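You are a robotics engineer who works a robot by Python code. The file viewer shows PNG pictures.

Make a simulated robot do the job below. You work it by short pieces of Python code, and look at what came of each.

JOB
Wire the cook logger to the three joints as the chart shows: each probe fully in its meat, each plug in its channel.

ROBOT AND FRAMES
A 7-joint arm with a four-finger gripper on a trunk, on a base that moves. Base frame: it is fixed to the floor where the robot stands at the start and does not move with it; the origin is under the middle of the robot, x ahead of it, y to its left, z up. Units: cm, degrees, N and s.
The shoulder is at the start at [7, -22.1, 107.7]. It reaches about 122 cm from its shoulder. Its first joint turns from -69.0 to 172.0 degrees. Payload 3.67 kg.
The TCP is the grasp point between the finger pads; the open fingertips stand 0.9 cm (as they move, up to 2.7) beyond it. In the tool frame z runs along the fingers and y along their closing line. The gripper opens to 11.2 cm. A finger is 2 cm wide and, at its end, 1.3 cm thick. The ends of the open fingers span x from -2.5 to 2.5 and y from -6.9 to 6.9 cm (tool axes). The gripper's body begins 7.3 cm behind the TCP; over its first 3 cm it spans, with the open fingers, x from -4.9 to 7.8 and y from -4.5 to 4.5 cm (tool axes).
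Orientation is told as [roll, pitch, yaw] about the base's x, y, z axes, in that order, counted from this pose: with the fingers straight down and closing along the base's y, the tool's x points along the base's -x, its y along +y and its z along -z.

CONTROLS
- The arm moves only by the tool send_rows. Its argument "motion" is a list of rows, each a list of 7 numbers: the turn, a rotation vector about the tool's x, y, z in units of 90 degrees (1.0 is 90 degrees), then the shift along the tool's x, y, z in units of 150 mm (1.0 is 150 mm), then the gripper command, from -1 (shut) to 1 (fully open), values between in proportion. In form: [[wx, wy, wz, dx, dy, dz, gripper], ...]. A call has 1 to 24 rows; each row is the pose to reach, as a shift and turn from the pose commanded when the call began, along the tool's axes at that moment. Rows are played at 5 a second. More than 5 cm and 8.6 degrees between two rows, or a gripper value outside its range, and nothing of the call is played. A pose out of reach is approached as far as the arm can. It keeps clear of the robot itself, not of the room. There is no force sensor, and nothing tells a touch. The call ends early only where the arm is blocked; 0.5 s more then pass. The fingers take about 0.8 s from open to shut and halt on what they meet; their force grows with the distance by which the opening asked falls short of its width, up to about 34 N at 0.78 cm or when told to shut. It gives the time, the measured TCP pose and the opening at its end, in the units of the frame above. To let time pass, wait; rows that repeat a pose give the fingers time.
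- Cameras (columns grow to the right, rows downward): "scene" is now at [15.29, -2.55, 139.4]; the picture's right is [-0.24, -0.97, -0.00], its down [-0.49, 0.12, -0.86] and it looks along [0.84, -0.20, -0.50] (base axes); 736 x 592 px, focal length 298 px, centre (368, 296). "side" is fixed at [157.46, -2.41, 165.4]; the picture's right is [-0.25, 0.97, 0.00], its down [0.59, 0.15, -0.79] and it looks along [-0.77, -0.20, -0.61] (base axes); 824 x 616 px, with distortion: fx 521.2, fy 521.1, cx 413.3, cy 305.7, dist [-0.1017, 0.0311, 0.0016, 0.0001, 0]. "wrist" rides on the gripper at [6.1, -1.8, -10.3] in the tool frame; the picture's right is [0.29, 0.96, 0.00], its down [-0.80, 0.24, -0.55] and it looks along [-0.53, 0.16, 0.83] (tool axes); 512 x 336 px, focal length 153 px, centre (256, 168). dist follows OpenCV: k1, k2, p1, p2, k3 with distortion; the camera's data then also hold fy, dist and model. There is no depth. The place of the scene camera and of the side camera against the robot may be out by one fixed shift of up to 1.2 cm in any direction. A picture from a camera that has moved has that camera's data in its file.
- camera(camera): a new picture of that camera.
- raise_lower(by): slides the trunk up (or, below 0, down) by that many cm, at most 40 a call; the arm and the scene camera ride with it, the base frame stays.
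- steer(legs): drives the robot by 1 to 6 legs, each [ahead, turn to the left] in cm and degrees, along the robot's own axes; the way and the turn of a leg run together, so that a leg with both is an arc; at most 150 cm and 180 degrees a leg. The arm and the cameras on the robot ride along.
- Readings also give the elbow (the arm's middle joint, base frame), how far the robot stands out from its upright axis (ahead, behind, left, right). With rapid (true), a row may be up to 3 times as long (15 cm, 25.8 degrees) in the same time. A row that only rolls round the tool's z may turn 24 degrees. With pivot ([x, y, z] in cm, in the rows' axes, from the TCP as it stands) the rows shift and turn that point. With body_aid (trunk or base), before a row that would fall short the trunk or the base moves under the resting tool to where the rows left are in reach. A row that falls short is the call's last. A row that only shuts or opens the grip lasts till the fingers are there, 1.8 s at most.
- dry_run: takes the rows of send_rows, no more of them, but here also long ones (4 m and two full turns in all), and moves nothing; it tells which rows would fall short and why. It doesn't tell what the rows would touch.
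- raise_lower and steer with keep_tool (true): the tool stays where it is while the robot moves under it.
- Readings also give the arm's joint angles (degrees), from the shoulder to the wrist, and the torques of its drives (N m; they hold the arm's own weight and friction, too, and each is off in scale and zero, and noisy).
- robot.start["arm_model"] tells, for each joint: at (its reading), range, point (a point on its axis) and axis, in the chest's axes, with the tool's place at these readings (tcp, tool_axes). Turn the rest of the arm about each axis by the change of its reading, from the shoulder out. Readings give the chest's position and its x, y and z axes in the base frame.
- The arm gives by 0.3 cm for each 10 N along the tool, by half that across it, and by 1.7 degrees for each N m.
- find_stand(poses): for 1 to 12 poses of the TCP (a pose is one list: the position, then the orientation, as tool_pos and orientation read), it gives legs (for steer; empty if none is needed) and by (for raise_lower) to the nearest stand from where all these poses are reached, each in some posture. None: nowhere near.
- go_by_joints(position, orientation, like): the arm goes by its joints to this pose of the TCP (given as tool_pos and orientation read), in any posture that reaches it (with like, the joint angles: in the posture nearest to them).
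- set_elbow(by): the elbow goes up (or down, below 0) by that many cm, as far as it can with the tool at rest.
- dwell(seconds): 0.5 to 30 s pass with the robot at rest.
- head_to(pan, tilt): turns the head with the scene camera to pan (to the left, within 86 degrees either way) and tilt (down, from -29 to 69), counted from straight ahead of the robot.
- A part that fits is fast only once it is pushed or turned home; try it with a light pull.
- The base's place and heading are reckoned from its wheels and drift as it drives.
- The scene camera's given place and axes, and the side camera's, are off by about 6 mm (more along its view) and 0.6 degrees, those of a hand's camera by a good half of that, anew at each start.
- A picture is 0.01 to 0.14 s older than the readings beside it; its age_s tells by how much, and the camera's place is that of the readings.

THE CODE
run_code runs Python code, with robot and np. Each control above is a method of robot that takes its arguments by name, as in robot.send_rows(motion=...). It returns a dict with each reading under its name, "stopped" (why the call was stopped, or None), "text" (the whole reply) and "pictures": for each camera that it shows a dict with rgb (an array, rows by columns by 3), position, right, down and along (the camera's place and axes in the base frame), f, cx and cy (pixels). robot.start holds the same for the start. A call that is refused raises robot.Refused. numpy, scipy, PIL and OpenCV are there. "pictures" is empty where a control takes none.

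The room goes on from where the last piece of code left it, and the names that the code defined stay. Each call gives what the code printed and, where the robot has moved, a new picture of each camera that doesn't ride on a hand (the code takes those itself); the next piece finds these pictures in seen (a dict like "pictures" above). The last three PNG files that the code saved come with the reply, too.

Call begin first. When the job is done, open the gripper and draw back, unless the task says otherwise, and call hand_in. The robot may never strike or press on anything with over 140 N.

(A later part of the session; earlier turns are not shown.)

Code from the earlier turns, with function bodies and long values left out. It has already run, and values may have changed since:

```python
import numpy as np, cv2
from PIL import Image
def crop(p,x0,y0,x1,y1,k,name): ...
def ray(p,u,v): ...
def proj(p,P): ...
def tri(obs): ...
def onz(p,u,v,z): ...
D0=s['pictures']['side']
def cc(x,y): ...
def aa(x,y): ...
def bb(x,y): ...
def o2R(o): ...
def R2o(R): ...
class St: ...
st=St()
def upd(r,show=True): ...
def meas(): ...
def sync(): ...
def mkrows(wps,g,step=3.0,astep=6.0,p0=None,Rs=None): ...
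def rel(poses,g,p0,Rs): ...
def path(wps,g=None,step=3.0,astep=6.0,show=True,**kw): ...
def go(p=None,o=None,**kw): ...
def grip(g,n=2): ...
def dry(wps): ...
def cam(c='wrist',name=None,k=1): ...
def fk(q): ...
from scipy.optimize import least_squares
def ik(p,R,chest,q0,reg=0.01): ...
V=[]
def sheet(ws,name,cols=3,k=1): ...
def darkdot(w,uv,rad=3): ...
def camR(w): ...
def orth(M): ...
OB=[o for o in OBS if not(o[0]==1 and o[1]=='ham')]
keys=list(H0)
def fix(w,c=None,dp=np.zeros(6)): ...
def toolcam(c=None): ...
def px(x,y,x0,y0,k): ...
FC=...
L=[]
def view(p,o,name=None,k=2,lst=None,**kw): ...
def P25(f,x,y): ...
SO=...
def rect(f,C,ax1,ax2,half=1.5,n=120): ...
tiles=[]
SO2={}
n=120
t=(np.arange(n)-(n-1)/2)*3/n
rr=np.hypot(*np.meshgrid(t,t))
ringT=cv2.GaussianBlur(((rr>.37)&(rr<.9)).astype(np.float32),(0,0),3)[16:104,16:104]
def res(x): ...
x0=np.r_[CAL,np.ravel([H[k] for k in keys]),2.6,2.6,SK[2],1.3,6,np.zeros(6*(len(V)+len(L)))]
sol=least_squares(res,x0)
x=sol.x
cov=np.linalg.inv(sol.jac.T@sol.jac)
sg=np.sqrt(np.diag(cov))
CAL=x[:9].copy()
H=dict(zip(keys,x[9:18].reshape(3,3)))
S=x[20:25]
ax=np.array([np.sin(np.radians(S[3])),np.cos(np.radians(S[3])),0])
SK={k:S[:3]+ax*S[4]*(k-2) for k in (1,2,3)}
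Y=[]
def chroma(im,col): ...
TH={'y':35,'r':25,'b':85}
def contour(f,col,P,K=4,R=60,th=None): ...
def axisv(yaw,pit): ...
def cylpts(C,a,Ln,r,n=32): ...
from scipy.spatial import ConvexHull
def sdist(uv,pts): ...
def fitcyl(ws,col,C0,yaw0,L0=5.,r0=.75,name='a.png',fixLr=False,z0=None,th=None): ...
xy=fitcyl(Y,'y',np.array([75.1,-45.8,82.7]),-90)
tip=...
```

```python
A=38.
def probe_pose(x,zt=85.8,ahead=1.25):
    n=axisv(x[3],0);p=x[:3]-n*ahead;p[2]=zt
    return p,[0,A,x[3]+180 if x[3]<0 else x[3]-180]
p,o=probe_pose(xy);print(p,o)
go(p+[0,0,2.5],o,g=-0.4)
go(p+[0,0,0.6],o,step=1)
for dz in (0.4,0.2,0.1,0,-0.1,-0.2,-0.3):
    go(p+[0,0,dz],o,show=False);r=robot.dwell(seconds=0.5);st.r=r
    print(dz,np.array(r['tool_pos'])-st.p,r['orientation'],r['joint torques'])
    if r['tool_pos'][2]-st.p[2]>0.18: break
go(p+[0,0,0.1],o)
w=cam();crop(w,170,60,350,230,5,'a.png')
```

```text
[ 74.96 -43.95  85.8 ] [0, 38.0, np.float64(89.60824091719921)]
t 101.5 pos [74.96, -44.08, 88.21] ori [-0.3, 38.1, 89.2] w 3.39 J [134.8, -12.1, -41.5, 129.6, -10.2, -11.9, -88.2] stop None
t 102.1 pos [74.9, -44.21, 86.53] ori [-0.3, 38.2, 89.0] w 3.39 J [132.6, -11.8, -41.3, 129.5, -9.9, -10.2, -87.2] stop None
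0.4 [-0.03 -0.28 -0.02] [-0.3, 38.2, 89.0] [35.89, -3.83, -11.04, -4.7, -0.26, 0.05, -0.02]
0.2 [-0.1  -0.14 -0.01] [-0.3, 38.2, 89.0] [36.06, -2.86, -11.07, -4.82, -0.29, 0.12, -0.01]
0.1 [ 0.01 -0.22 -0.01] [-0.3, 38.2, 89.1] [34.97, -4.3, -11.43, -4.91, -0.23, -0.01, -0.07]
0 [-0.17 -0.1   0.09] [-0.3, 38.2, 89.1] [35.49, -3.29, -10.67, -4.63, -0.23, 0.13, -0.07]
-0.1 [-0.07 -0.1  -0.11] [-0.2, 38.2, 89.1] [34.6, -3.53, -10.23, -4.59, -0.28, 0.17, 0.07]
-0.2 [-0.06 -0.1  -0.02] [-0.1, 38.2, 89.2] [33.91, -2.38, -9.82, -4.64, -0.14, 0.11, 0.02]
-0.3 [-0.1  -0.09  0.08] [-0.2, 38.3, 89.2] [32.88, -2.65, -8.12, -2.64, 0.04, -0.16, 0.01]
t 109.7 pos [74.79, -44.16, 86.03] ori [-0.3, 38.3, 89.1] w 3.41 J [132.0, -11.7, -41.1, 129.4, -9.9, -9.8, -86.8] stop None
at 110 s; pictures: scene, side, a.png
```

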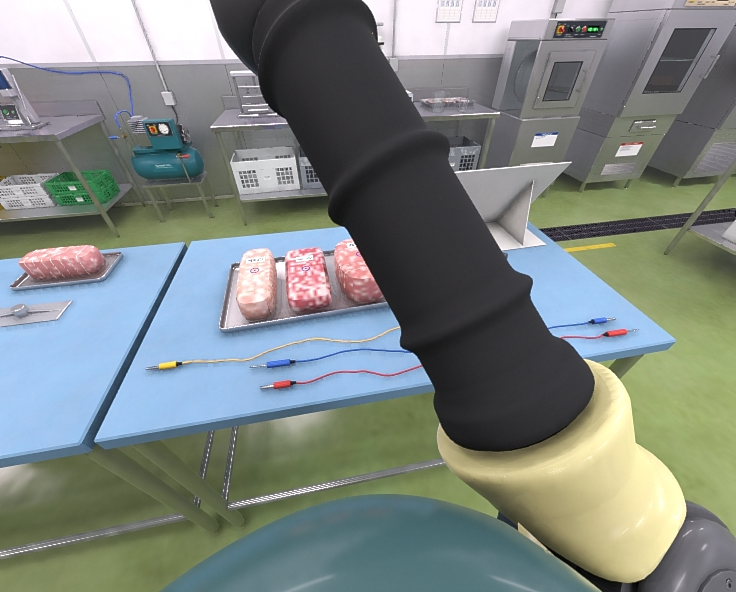

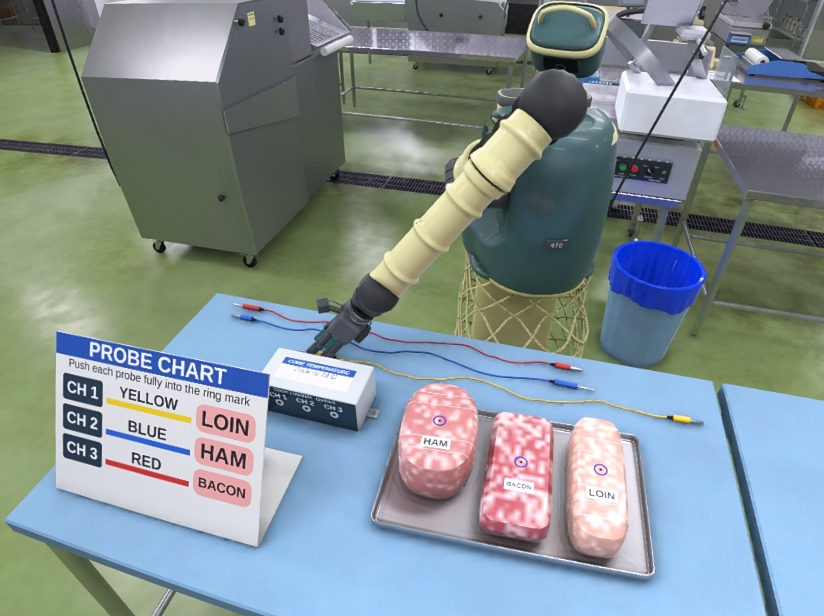

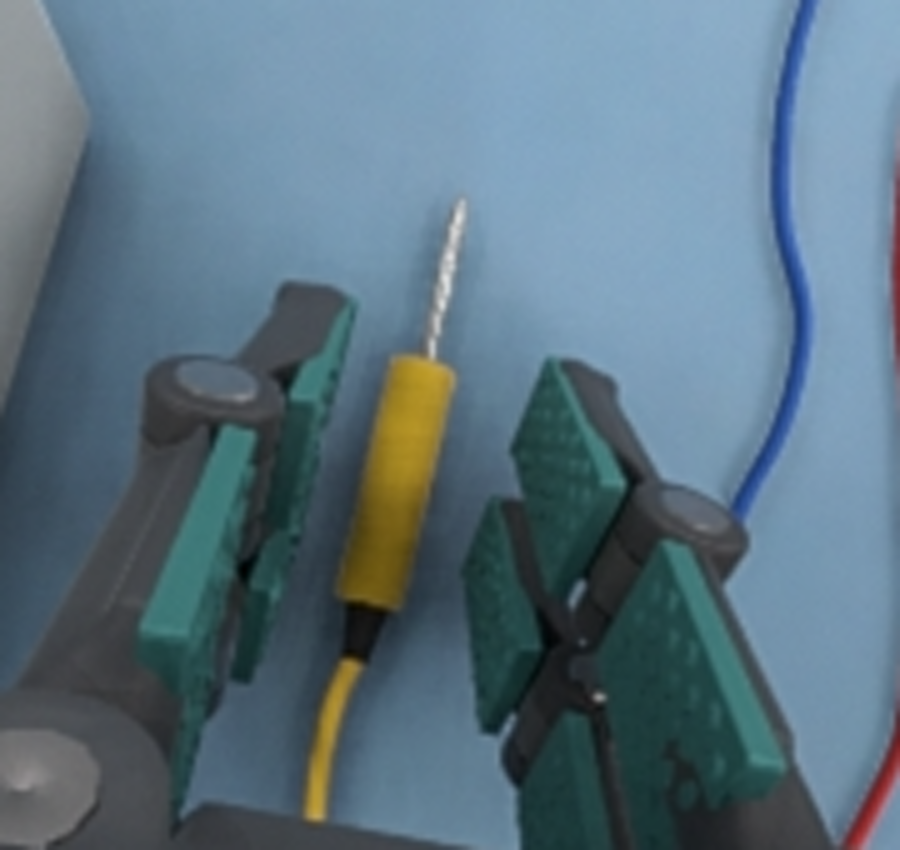

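```python
def avgpose(n=4,show=False):
    ps=[];Rs=[];ts=[]
    for i in range(n):
        st.r=robot.dwell(seconds=0.5);a,b=meas();ps.append(a);Rs.append(b);ts.append(st.r['joint torques'])
    if show: print(np.array(ps))
    st.tq=np.mean(ts,0)
    return np.mean(ps,0),orth(np.mean(Rs,0))
def resync(n=4,show=False): st.p,st.R=avgpose(n,show)
resync(4,True)
p[2]=85.7
go(p,o,step=1)
w0=cam()
grip(-0.68,3);grip(-1,3)
w1=cam()
go(p+[0,0,4],step=1)
w2=cam()
sheet([w['rgb'][70:220,190:320] for w in (w0,w1,w2)],'a.png',3,4)
```

```text
[[ 74.81 -44.16  86.02]
 [ 74.81 -44.17  86.02]
 [ 74.81 -44.16  86.02]
 [ 74.81 -44.16  86.02]]
t 112.2 pos [75.05, -43.87, 85.76] ori [0.2, 38.1, 89.9] w 3.41 J [131.8, -11.8, -40.7, 129.2, -10.1, -9.9, -86.8] stop None
t 113.2 pos [74.93, -43.77, 85.66] ori [0.0, 38.1, 89.7] w 1.77 J [131.8, -11.8, -40.7, 129.2, -10.0, -9.9, -86.7] stop None
t 114.2 pos [75.09, -43.92, 85.5] ori [0.1, 38.0, 89.8] w 1.4 J [131.8, -11.7, -40.7, 129.2, -10.1, -9.8, -86.7] stop None
t 115.5 pos [74.91, -43.81, 89.44] ori [0.1, 37.9, 90.0] w 1.4 J [136.1, -12.7, -41.6, 129.6, -9.3, -13.2, -90.3] stop None
at 115 s; pictures: scene, side, a.png
```

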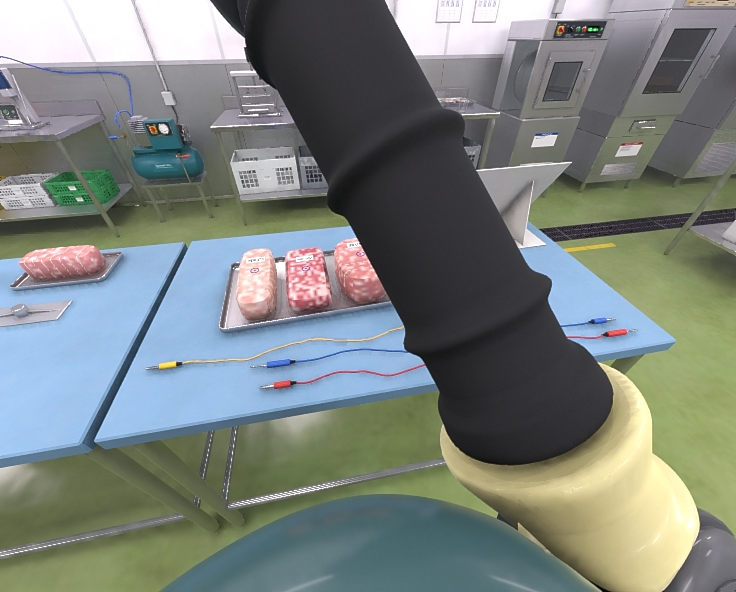

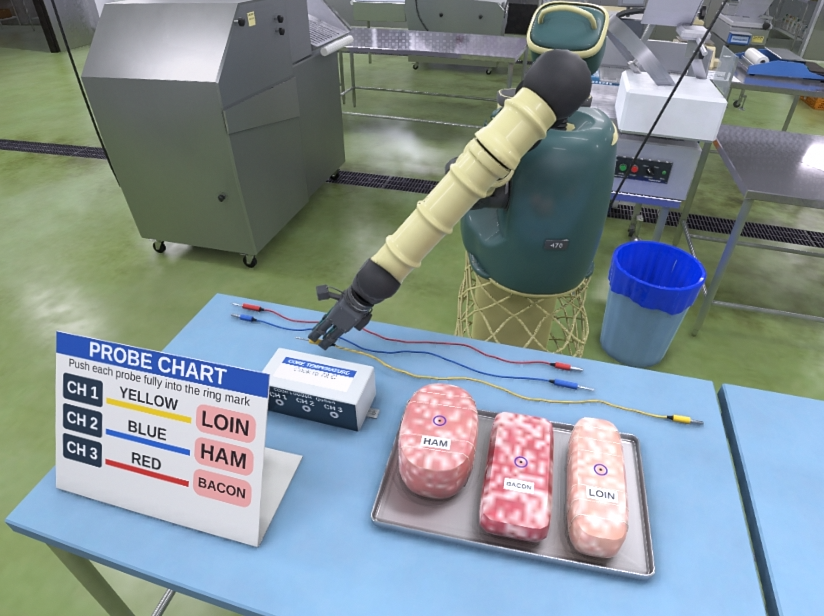

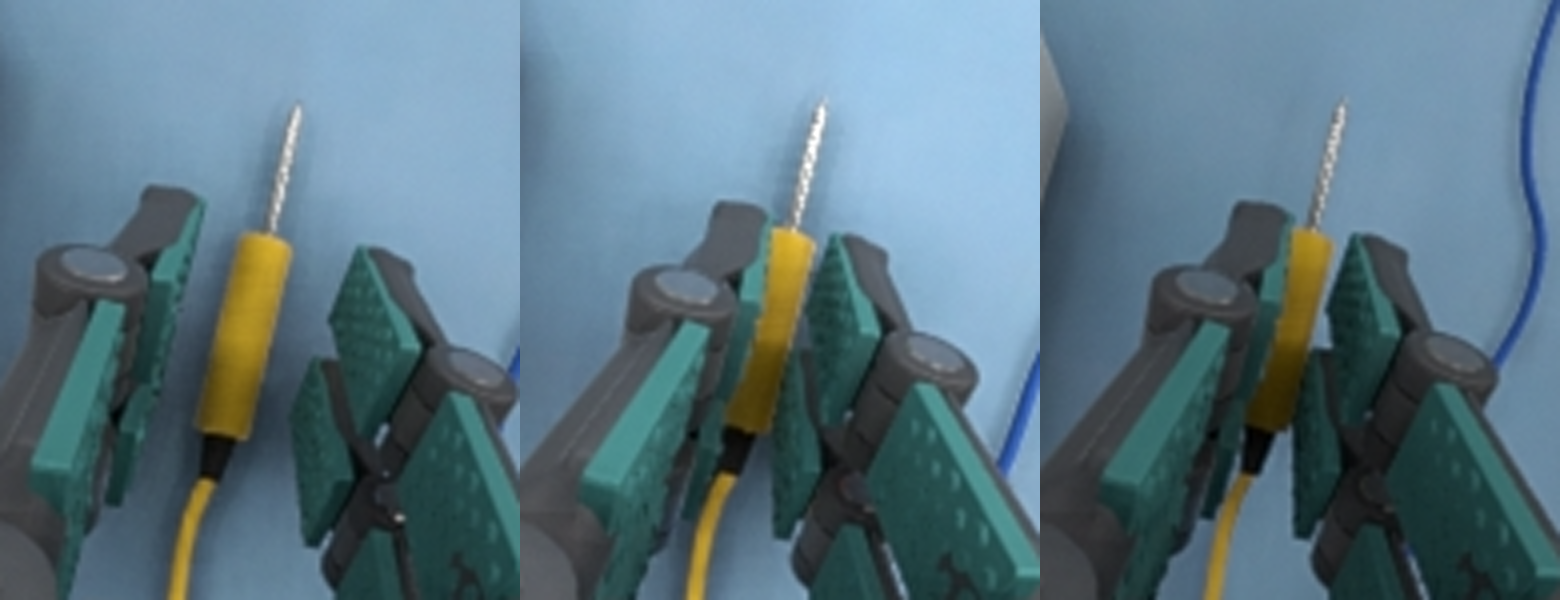

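```python
def avgpose(n=4,show=False):
    ps=[];Rs=[];ts=[]
    for i in range(n):
        st.r=robot.send_rows(motion=[[0,0,0,0,0,0,st.g]]);a,b=meas();ps.append(a);Rs.append(b);ts.append(st.r['joint torques'])
    if show: print(np.array(ps))
    st.tq=np.mean(ts,0)
    return np.mean(ps,0),orth(np.mean(Rs,0))
print(avgpose(4,True)[0],st.p)
TC=toolcam()
Rg=o2R(o);pg=np.array([75.0,-43.87,85.65])
n_t=Rg.T@axisv(xy[3],0);tip_t=Rg.T@(xy[:3]+axisv(xy[3],0)*6.5-pg);print(n_t,tip_t)
w=cam();im=w['rgb'];K=10;x0,y0=225,85
big=cv2.resize(im[y0:y0+115,x0:x0+65],None,fx=K,fy=K,interpolation=cv2.INTER_CUBIC)
for d in (0,4,9,10.2):
    q=(proj(TC,tip_t-n_t*d)-[x0,y0]+.5)*K-.5;cv2.drawMarker(big,tuple(np.round(q).astype(int).tolist()),(255,0,0),cv2.MARKER_CROSS,16,1);print(q)
Image.fromarray(big).save('a.png')
WY=[([75,-43,100],o2R([0,38,90])),([75,-20,106],o2R([0,10,50])),([80,10,108],o2R([0,-30,0])),([90,20,106],o2R([0,-52,-20])),([94.8,16.8,99],o2R([0,-52,-20])),([94.8,16.8,93.5],o2R([0,-52,-20]))]
print(dry(WY))
```

```text
[[ 75.04 -43.8   89.63]
 [ 75.04 -43.8   89.63]
 [ 75.04 -43.8   89.62]
 [ 75.04 -43.8   89.62]]
[ 75.04 -43.8   89.62] [ 74.96 -43.95  89.7 ]
[ 0.79 -0.    0.62] [4.39 0.04 7.1 ]
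[405.38  95.78]
[319.83 456.04]
[206.86 931.82]
[ 178.68 1050.48]
would fall short: row 3, 4, 5, 6 (row 3: the arm would meet the robot's body; short by 5.7 cm and 12.0 degrees; the last pose is in reach with the trunk moved by 15.0 cm; with body_aid the robot looks for a place from which the rows are in reach)
at 117 s; pictures: scene, side, a.png
```

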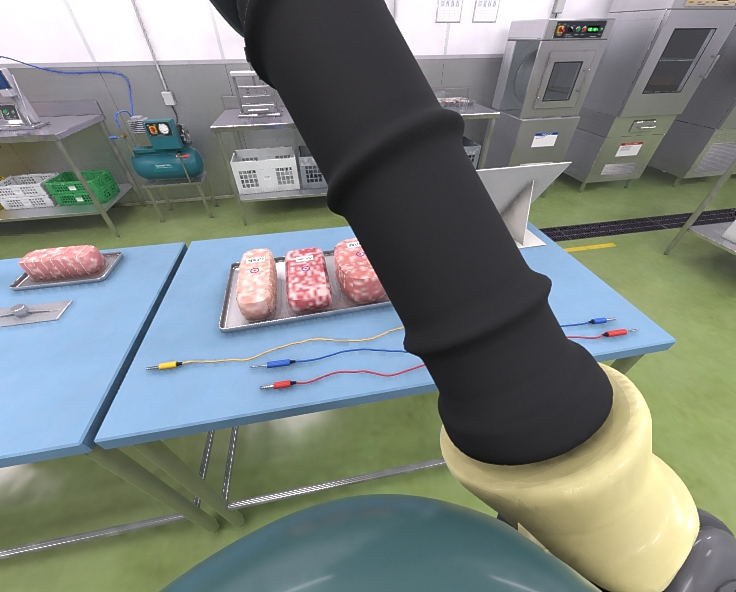

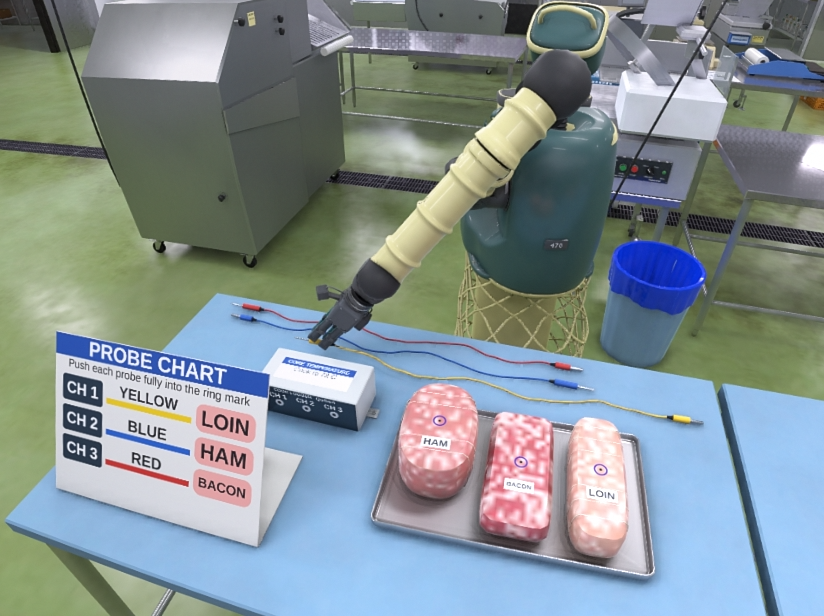

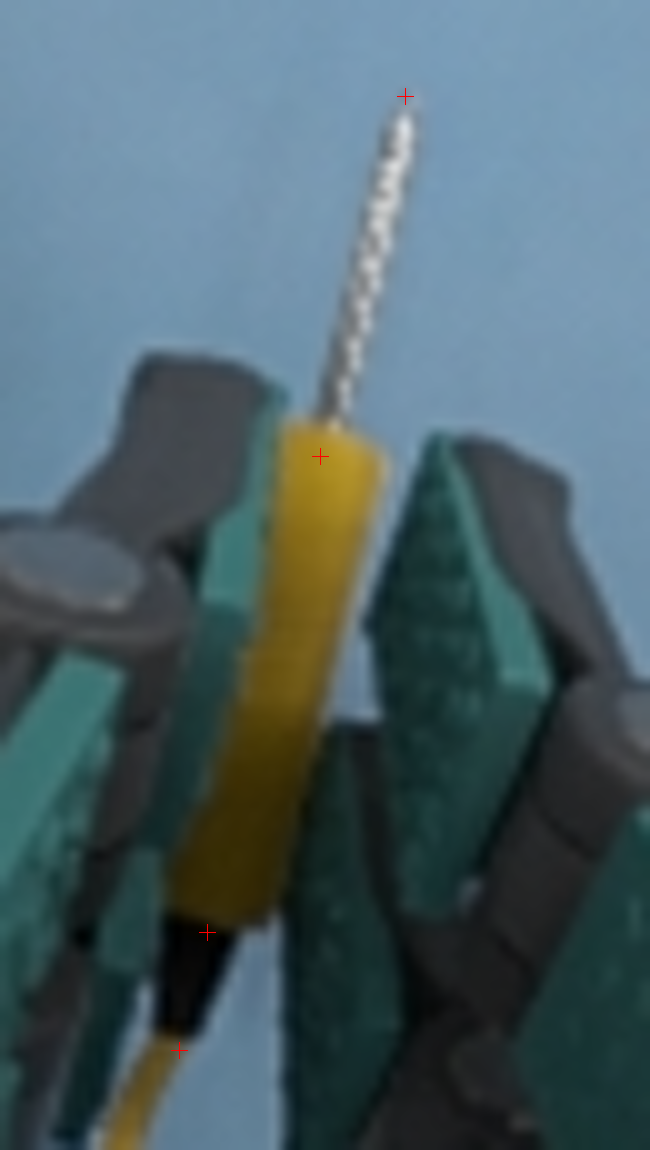

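```python
tip_t=np.array([4.39,0.07,7.1])
def W(l): return [(np.array(a[:3],float),o2R(a[3:])) for a in l]
for yaw in (-20,0,20):
  for l in ([[75,-43,100,0,38,90],[85,-35,108,0,0,45],[92,-10,108,0,-10,0],[95,14,108,0,-25,yaw],[95,16,105,0,-52,yaw],[95,16,93.5,0,-52,yaw]],
          [[75,-43,100,0,38,90],[82,-40,108,0,0,90],[90,-10,108,0,0,50],[95,14,108,0,-52,40],[95,16,105,0,-52,yaw],[95,16,93.5,0,-52,yaw]]):
    print(yaw,dry(W(l)))
```

```text
-20 would fall short: row 4 (row 4: the arm would meet the robot's body; short by 10.7 cm and 11.0 degrees; the last pose is in reach with the trunk moved by 15.0 cm; with body_aid the robot looks for a place from which the rows are in reach)
-20 every row is in reach
0 would fall short: row 4 (row 4: the arm would meet the robot's body; short by 1.1 cm and 1.0 degrees; another posture of the arm reaches the last pose; with body_aid the robot looks for a place from which the rows are in reach)
0 every row is in reach
20 every row is in reach
20 every row is in reach
at 117 s; pictures: scene, side
```

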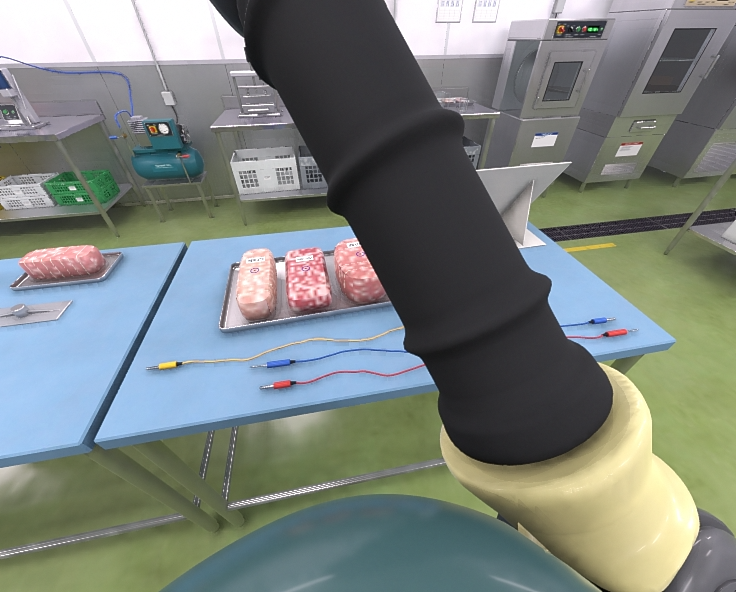

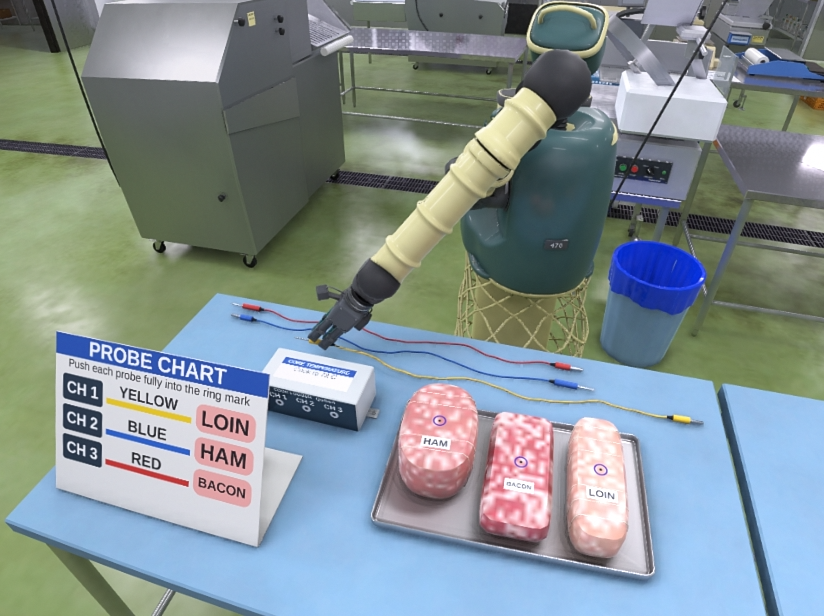

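```python
WY=W([[76,-38,99,0,38,90],[81,-28,107,0,0,90],[88,-5,108,0,0,50],[94,16,108,0,-52,40],[94,17,105,0,-52,0],[95,16,93.5,0,-52,0]])
t=dry(WY);print(t)
if t.startswith('every'):
    path(WY[:3],step=2.5,astep=6)
    w=cam('wrist','a.png',2)
```

```text
every row is in reach
t 122.9 pos [87.99, -4.84, 107.86] ori [0.4, 0.0, 50.2] w 1.4 J [158.1, -10.4, -10.6, 104.9, 16.6, -56.3, -51.0] stop None
at 123 s; pictures: scene, side, a.png
```

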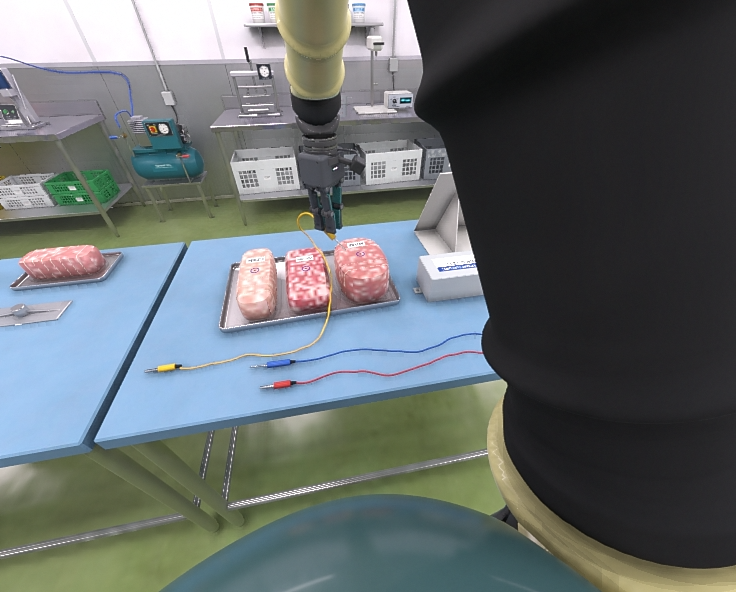

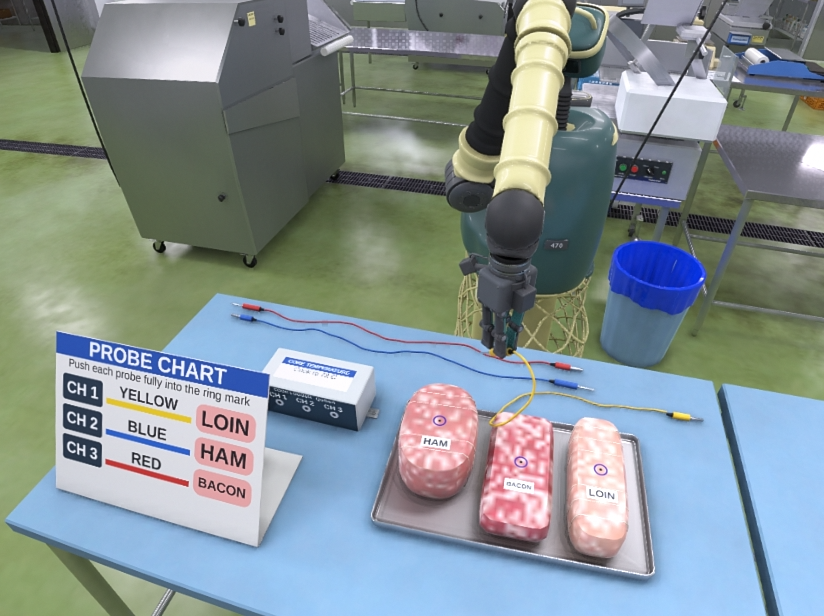

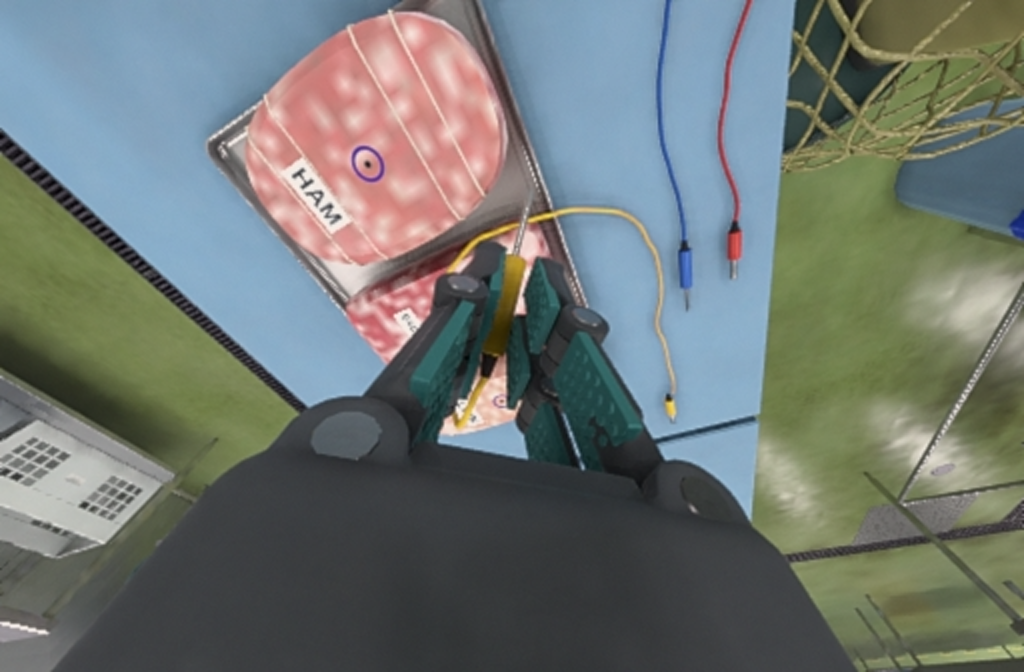

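```python
Rins=o2R([0,-52,0]);print(Rins@n_t)
def tcp_for(tipw,R,tt): return np.array(tipw)-R@tt
path(WY[3:5],step=2.5,astep=5)
sync()
go(tcp_for(H['loin']+[0,0,3],Rins,tip_t),Rins,step=1.5)
w=cam('wrist','a.png',2.5)
sd=cam('side');crop(sd,480,300,720,560,4,'b.png')
```

```text
[-0. -0. -1.]
t 128.0 pos [93.96, 17.17, 104.7] ori [0.2, -51.8, -0.1] w 1.4 J [154.3, -10.6, 18.7, 110.8, 82.6, 27.1, -56.3] stop None
t 129.0 pos [94.95, 15.73, 100.91] ori [-0.4, -52.0, 0.4] w 1.4 J [149.6, -7.1, 19.7, 111.8, 72.7, 31.7, -49.8] stop None
at 129 s; pictures: scene, side, a.png, b.png
```

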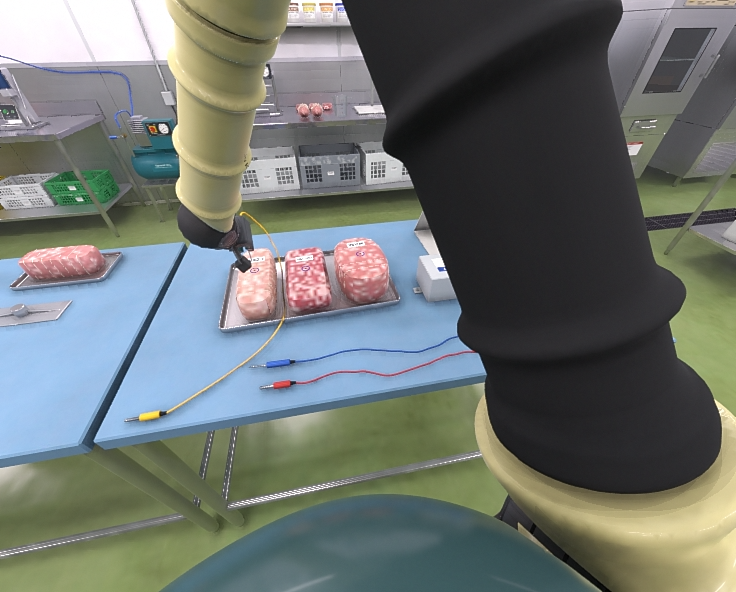

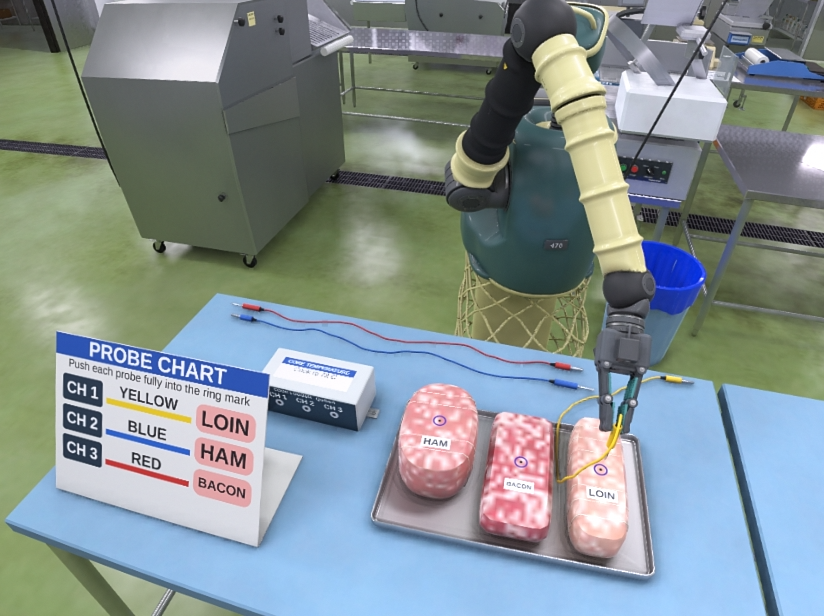

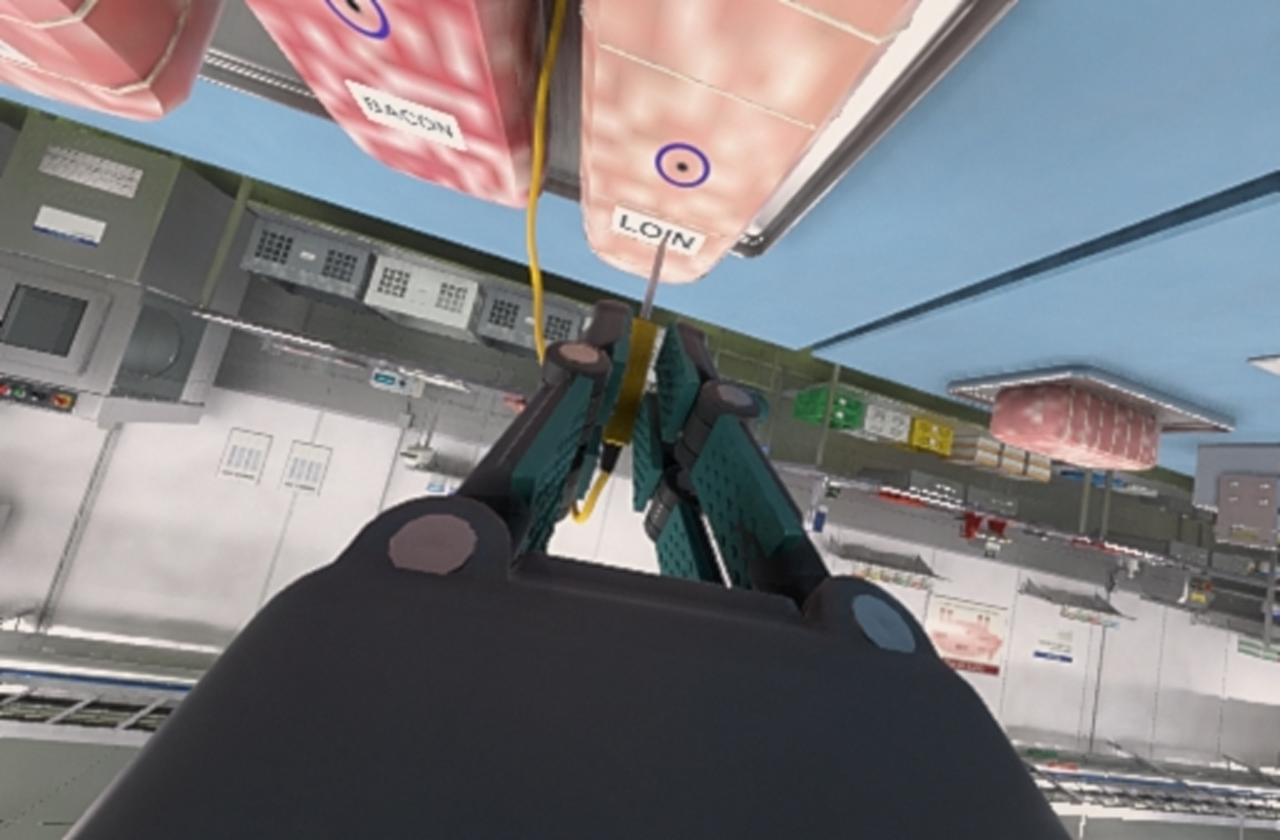

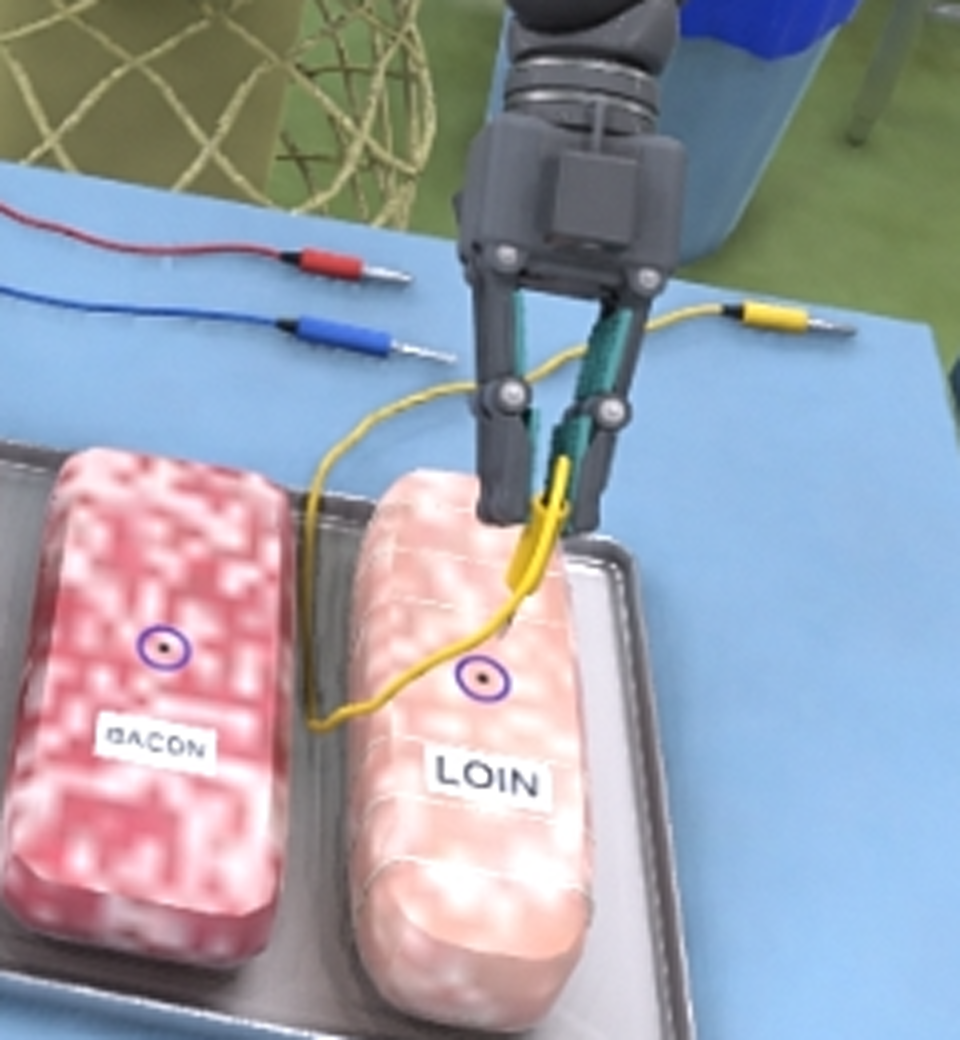

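```python
SOFF=np.array([-0.6,0.1,1.2])
def sidez(u,v,z=82.75): return onz(D0,u,v,z-SOFF[2])+SOFF
print('yellow plug',sidez(674,379.5),'edge',sidez(670,375,82.05))
def hole_in_tool(w,key):
    f=fix(w);d=darkdot(w,proj(f,H[key]))
    P=onz(f,*d,H[key][2]);return P,f
def tipw(f,tt): return f['tp2']+f['tR2']@tt
def overlay(w,tt,nt,P,name,x0=225,y0=50,wd=80,ht=150,K=7,ds=(0,4,9,10.2)):
    big=cv2.resize(w['rgb'][y0:y0+ht,x0:x0+wd],None,fx=K,fy=K,interpolation=cv2.INTER_CUBIC)
    for d in ds:
        q=(proj(TC,tt-nt*d)-[x0,y0]+.5)*K-.5;cv2.drawMarker(big,tuple(np.round(q).astype(int).tolist()),(255,0,0),cv2.MARKER_CROSS,14,1)
    if P is not None:
        q=(proj(fix(w),P)-[x0,y0]+.5)*K-.5;cv2.drawMarker(big,tuple(np.round(q).astype(int).tolist()),(0,255,0),cv2.MARKER_TILTED_CROSS,14,1)
    if name: Image.fromarray(big).save(name)
    return big
tiles=[]
for h in (2.0,1.2,0.6):
    go(st.p+[0,0,tcp_for(H['loin']+[0,0,h],Rins,tip_t)[2]-st.p[2]],step=1,show=False);upd(robot.dwell(seconds=0.5))
    w=cam();P,f=hole_in_tool(w,'loin');T=tipw(f,tip_t);print('hole',P,'tip',T,'diff',P-T,'axis',f['tR2']@n_t*57.3)
    tiles.append(overlay(w,tip_t,n_t,H['loin'],None))
    if h>1: go(st.p+np.r_[(P-T)[:2],0]*0.8,show=False)
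sheet(tiles,'a.png',3)
```

```text
yellow plug [63.11 34.59 82.75] edge [61.01 34.15 82.05]
t 130.2 pos [94.92, 15.67, 99.89] ori [-0.5, -52.0, 0.5] w 1.4 J [148.8, -7.1, 19.7, 112.0, 71.1, 32.2, -48.2] stop None
hole [97.62 15.74 89.96] tip [97.75 15.72 92.07] diff [-0.13  0.02 -2.1 ] axis [  0.03  -0.32 -57.3 ]
t 131.7 pos [94.59, 15.79, 99.02] ori [-0.5, -52.0, 0.5] w 1.4 J [148.2, -7.2, 19.9, 112.4, 69.8, 32.8, -46.7] stop None
hole [97.6  15.69 89.96] tip [97.48 15.71 91.23] diff [ 0.12 -0.02 -1.26] axis [  0.    -0.33 -57.3 ]
t 133.2 pos [94.78, 15.57, 98.51] ori [-0.6, -52.0, 0.5] w 1.4 J [147.6, -7.1, 19.8, 112.3, 68.9, 33.0, -45.9] stop None
hole [97.61 15.66 89.96] tip [97.68 15.64 90.64] diff [-0.07  0.02 -0.68] axis [  0.04  -0.39 -57.3 ]
at 133 s; pictures: scene, side, a.png
```

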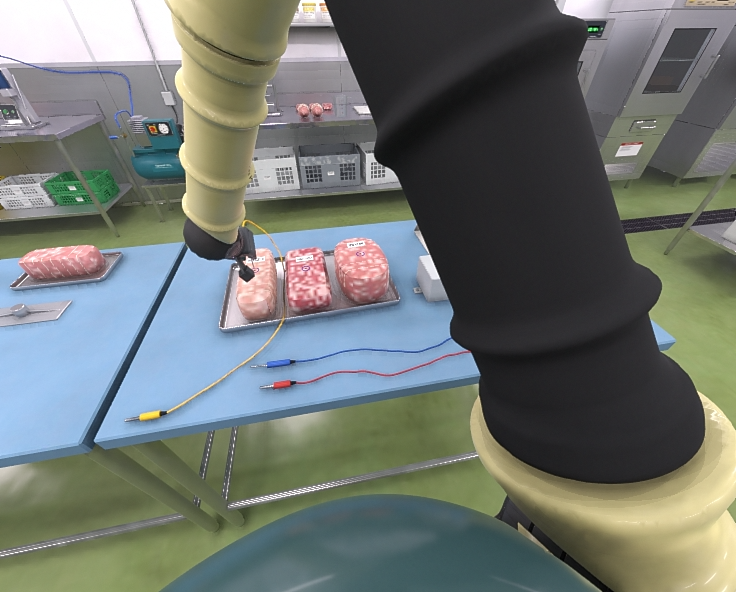

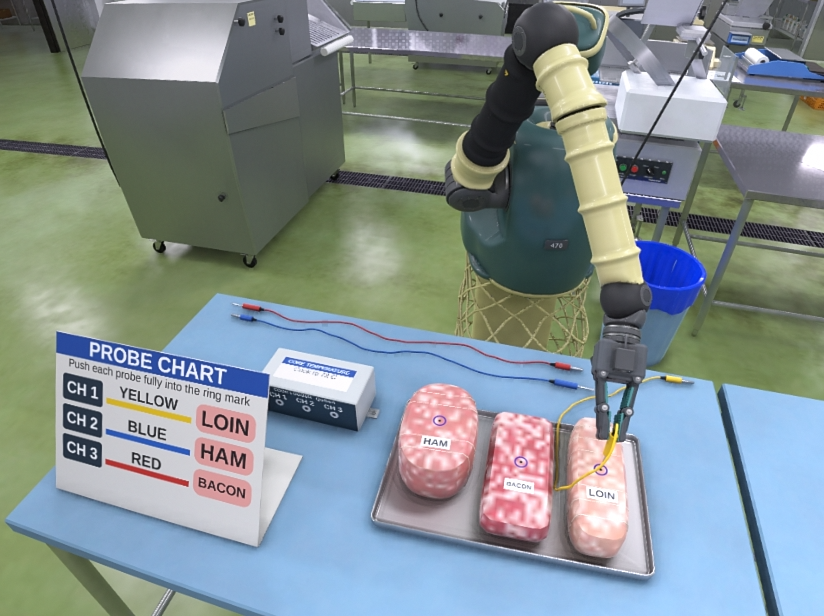

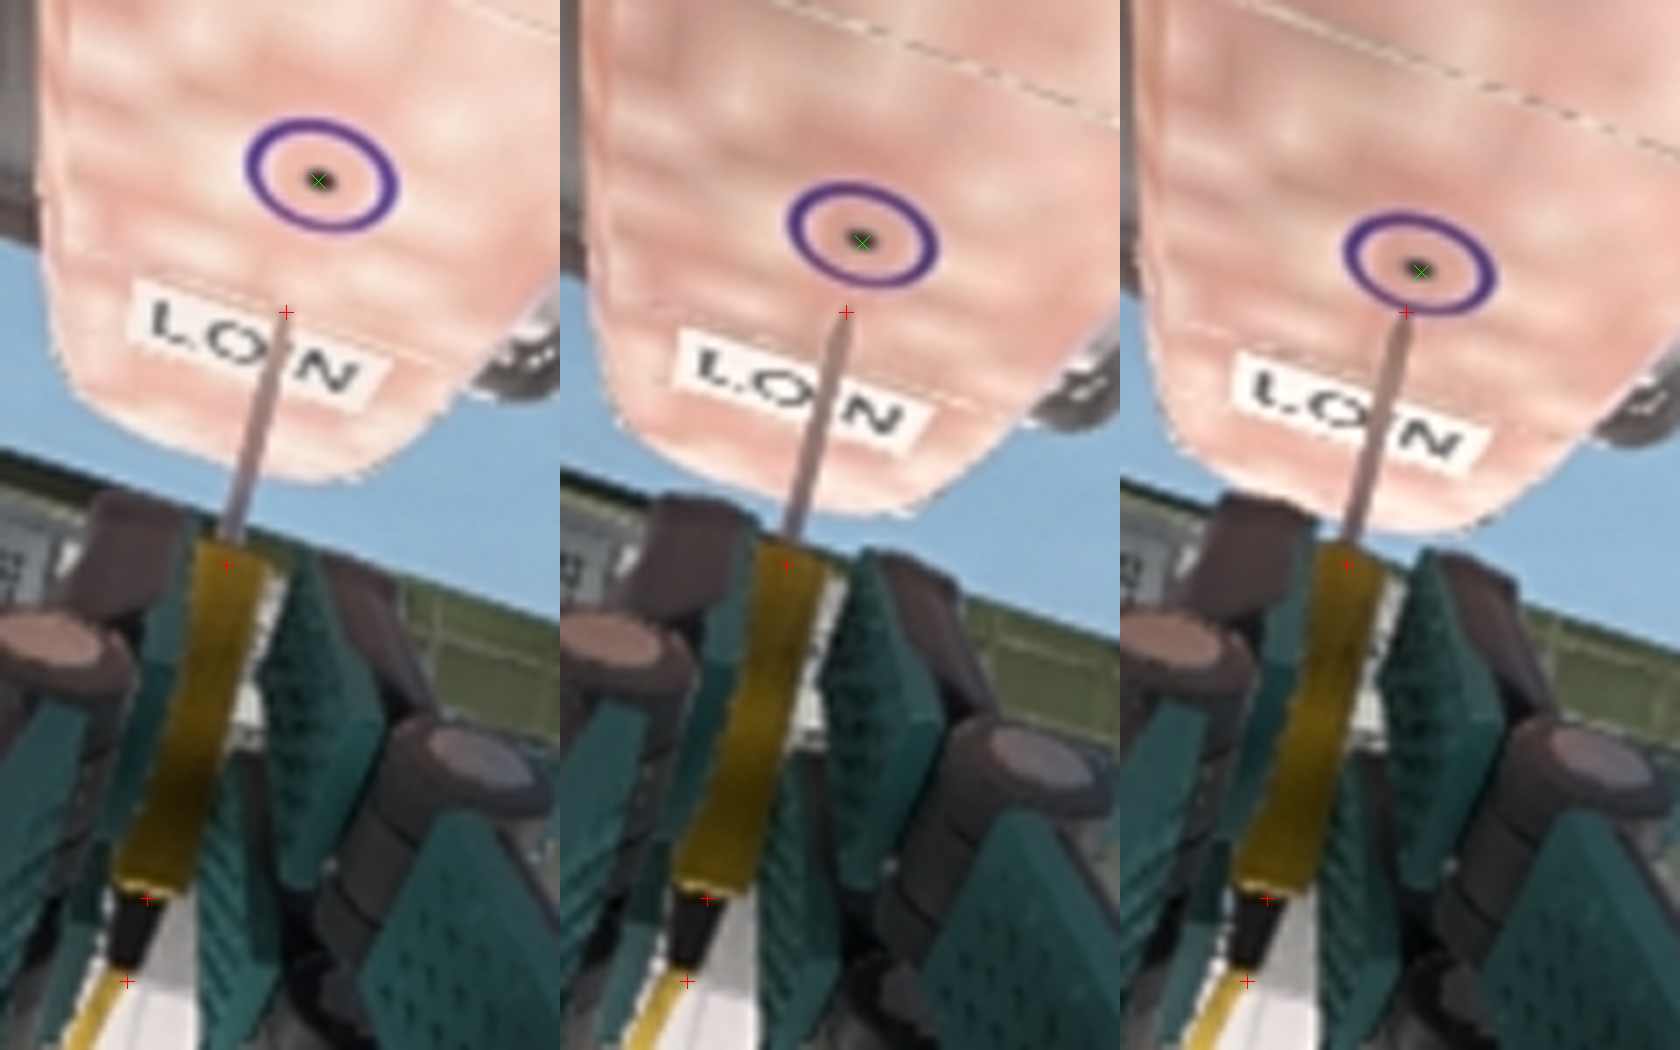

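```python
def jac(r):
    q=np.array(r['joint angles']);Rch=np.array(r['chest axes']).T;J=np.zeros((3,7));a=fk(q)[0]
    for i in range(7):
        d=q.copy();d[i]+=.1;J[:,i]=Rch@(fk(d)[0]-a)/100/np.radians(.1)
    return J
def force(r,t0):
    J=jac(r);Wt=np.array([1/.6,1/.5,1/.4,1/.3,1/.2,1/.2,0])
    return -np.linalg.lstsq(J.T*Wt[:,None],(np.array(r['joint torques'])-t0)*Wt,rcond=None)[0]
def push(d,steps,tt,nt,P,fmax=25,t0=None,**ov):
    tiles=[];d=np.array(d,float)
    for s_ in steps:
        ok=go(st.p+d*s_,step=0.4,show=False);st.r=robot.dwell(seconds=0.5)
        if t0 is None: t0=np.array(st.r['joint torques'])
        F=force(st.r,t0);w=cam();f=fix(w);T=tipw(f,tt)
        print('depth %.2f'%((T-P)@d),'tip-hole',T-P,'lag',f['tp2']-st.p,'F',F.round(1),'w',st.r['grip_width'])
        tiles.append(overlay(w,tt,nt,P,None,K=4,**ov))
        if not ok or -F@d>fmax: break
    sheet(tiles,'a.png',min(5,len(tiles)));st.t0=t0
go(st.p+[-0.03,0,0],show=False)
push([0,0,-1],[0.3,0.35,0.3,0.3,0.4],tip_t,n_t,H['loin'],fmax=15)
```

```text
depth -0.41 tip-hole [ 0.02 -0.13  0.41] lag [ 0.06 -0.11  0.11] F [-0. -0. -0.] w 1.4
depth 0.00 tip-hole [ 0.   -0.14 -0.  ] lag [ 0.05 -0.12  0.05] F [-0.7 -0.  -0. ] w 1.4
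depth 0.36 tip-hole [ 0.04 -0.07 -0.36] lag [ 0.08 -0.05 -0.01] F [-0.9  0.9  0.1] w 1.4
depth 0.44 tip-hole [ 0.04 -0.08 -0.44] lag [ 0.08 -0.05  0.21] F [-1.  -0.3  1.2] w 1.4
depth 1.00 tip-hole [ 0.06 -0.04 -1.  ] lag [ 0.1  -0.02  0.05] F [-0.   0.9  0.4] w 1.4
at 139 s; pictures: scene, side, a.png
```

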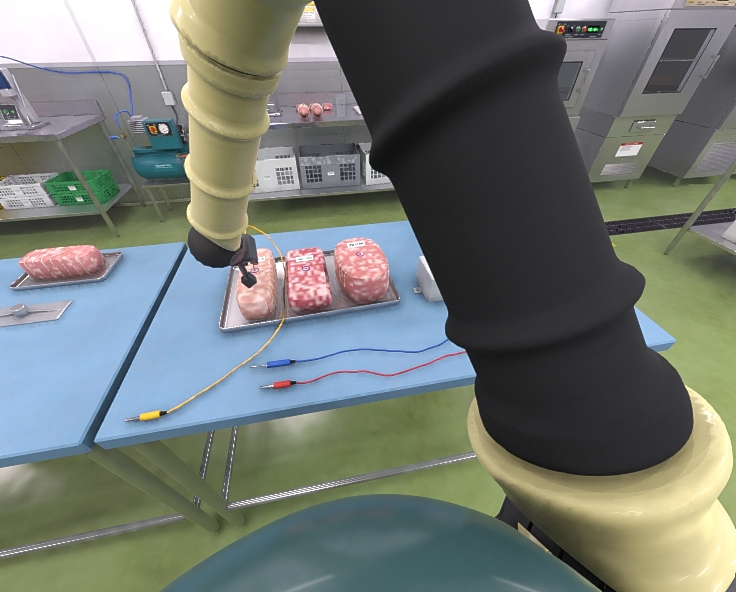

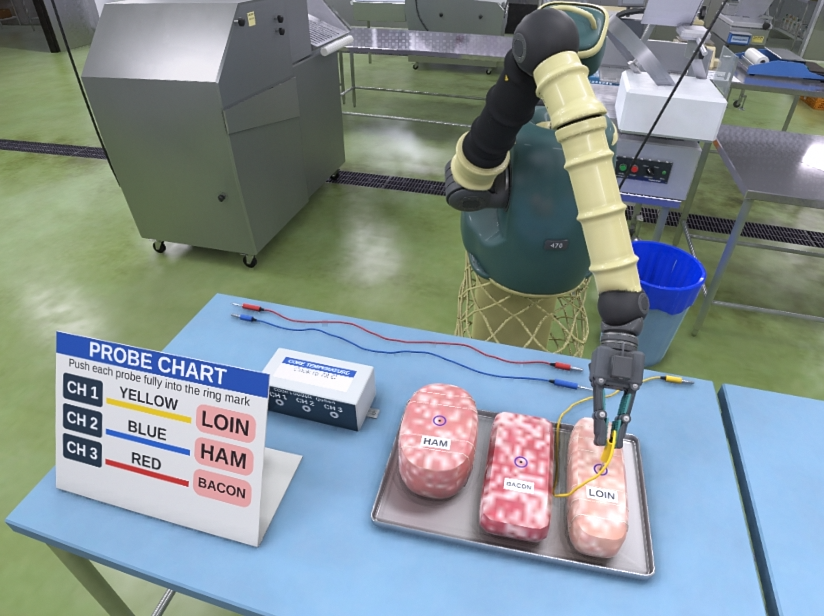

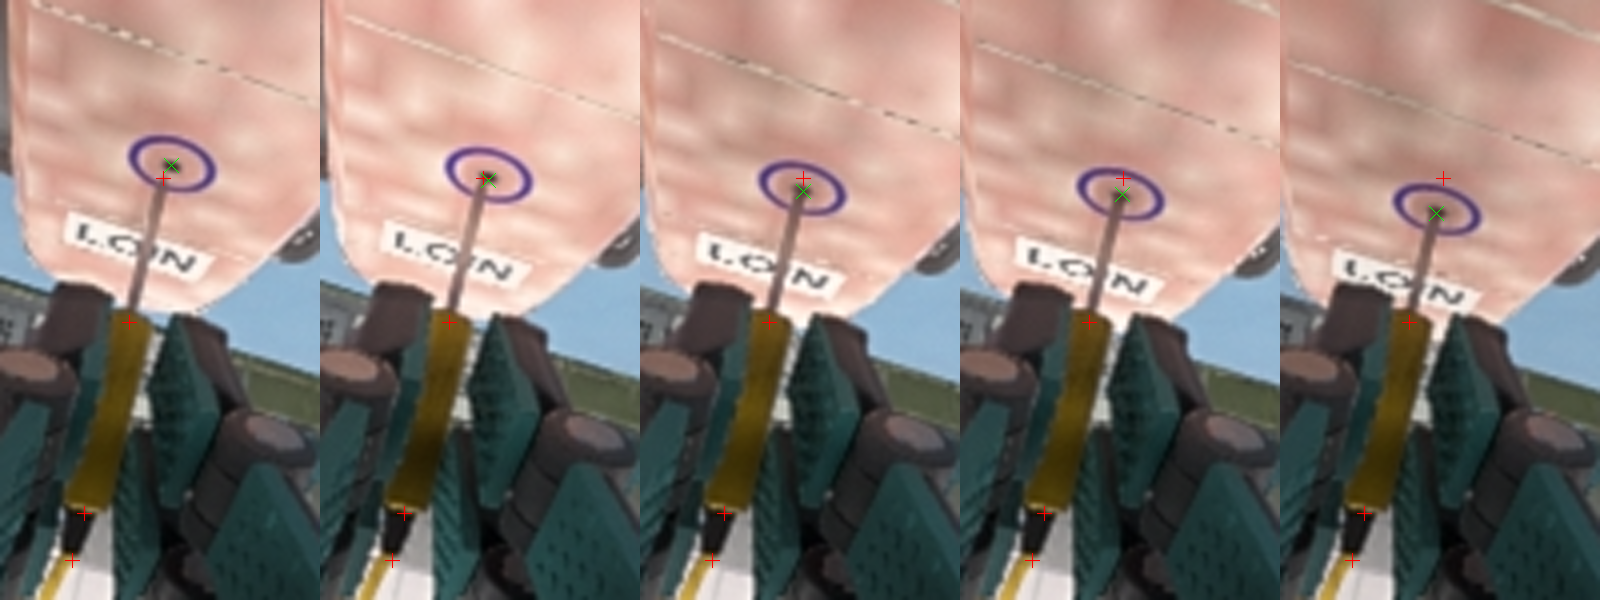

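```python
push([0,0,-1],[0.6,0.6,0.5,0.4,0.3,0.3,0.2,0.2,0.15,0.15],tip_t,n_t,H['loin'],fmax=20,t0=st.t0)
```

```text
depth 1.47 tip-hole [ 0.14  0.08 -1.47] lag [0.17 0.1  0.18] F [1.8 1.3 0.5] w 1.4
depth 2.01 tip-hole [ 0.   -0.06 -2.01] lag [0.01 0.01 0.23] F [ 3.7 -0.7  0.9] w 1.4
depth 2.39 tip-hole [ 0.01 -0.05 -2.39] lag [-0.01  0.03  0.34] F [ 2.2 -1.7  5.4] w 1.4
depth 2.89 tip-hole [-0.02  0.03 -2.89] lag [-0.03  0.1   0.24] F [ 2.7 -1.8  4. ] w 1.4
depth 3.16 tip-hole [-0.04 -0.03 -3.16] lag [-0.06 -0.04  0.27] F [3.2 2.3 4. ] w 1.4
depth 3.47 tip-hole [-0.01 -0.01 -3.47] lag [-0.02  0.01  0.26] F [4.9 0.7 3.3] w 1.4
depth 3.66 tip-hole [-0.02  0.05 -3.66] lag [-0.02  0.08  0.28] F [4.5 1.2 3.3] w 1.4
depth 3.90 tip-hole [-0.06  0.01 -3.9 ] lag [-0.06  0.04  0.23] F [4.9 1.  3.1] w 1.4
depth 3.93 tip-hole [ 0.   -0.05 -3.93] lag [-0.04 -0.02  0.34] F [3.3 1.1 5.5] w 1.4
depth 4.01 tip-hole [-0.06 -0.04 -4.01] lag [-0.1  -0.01  0.41] F [3.8 0.4 8.4] w 1.4
at 149 s; pictures: scene, side, a.png
```

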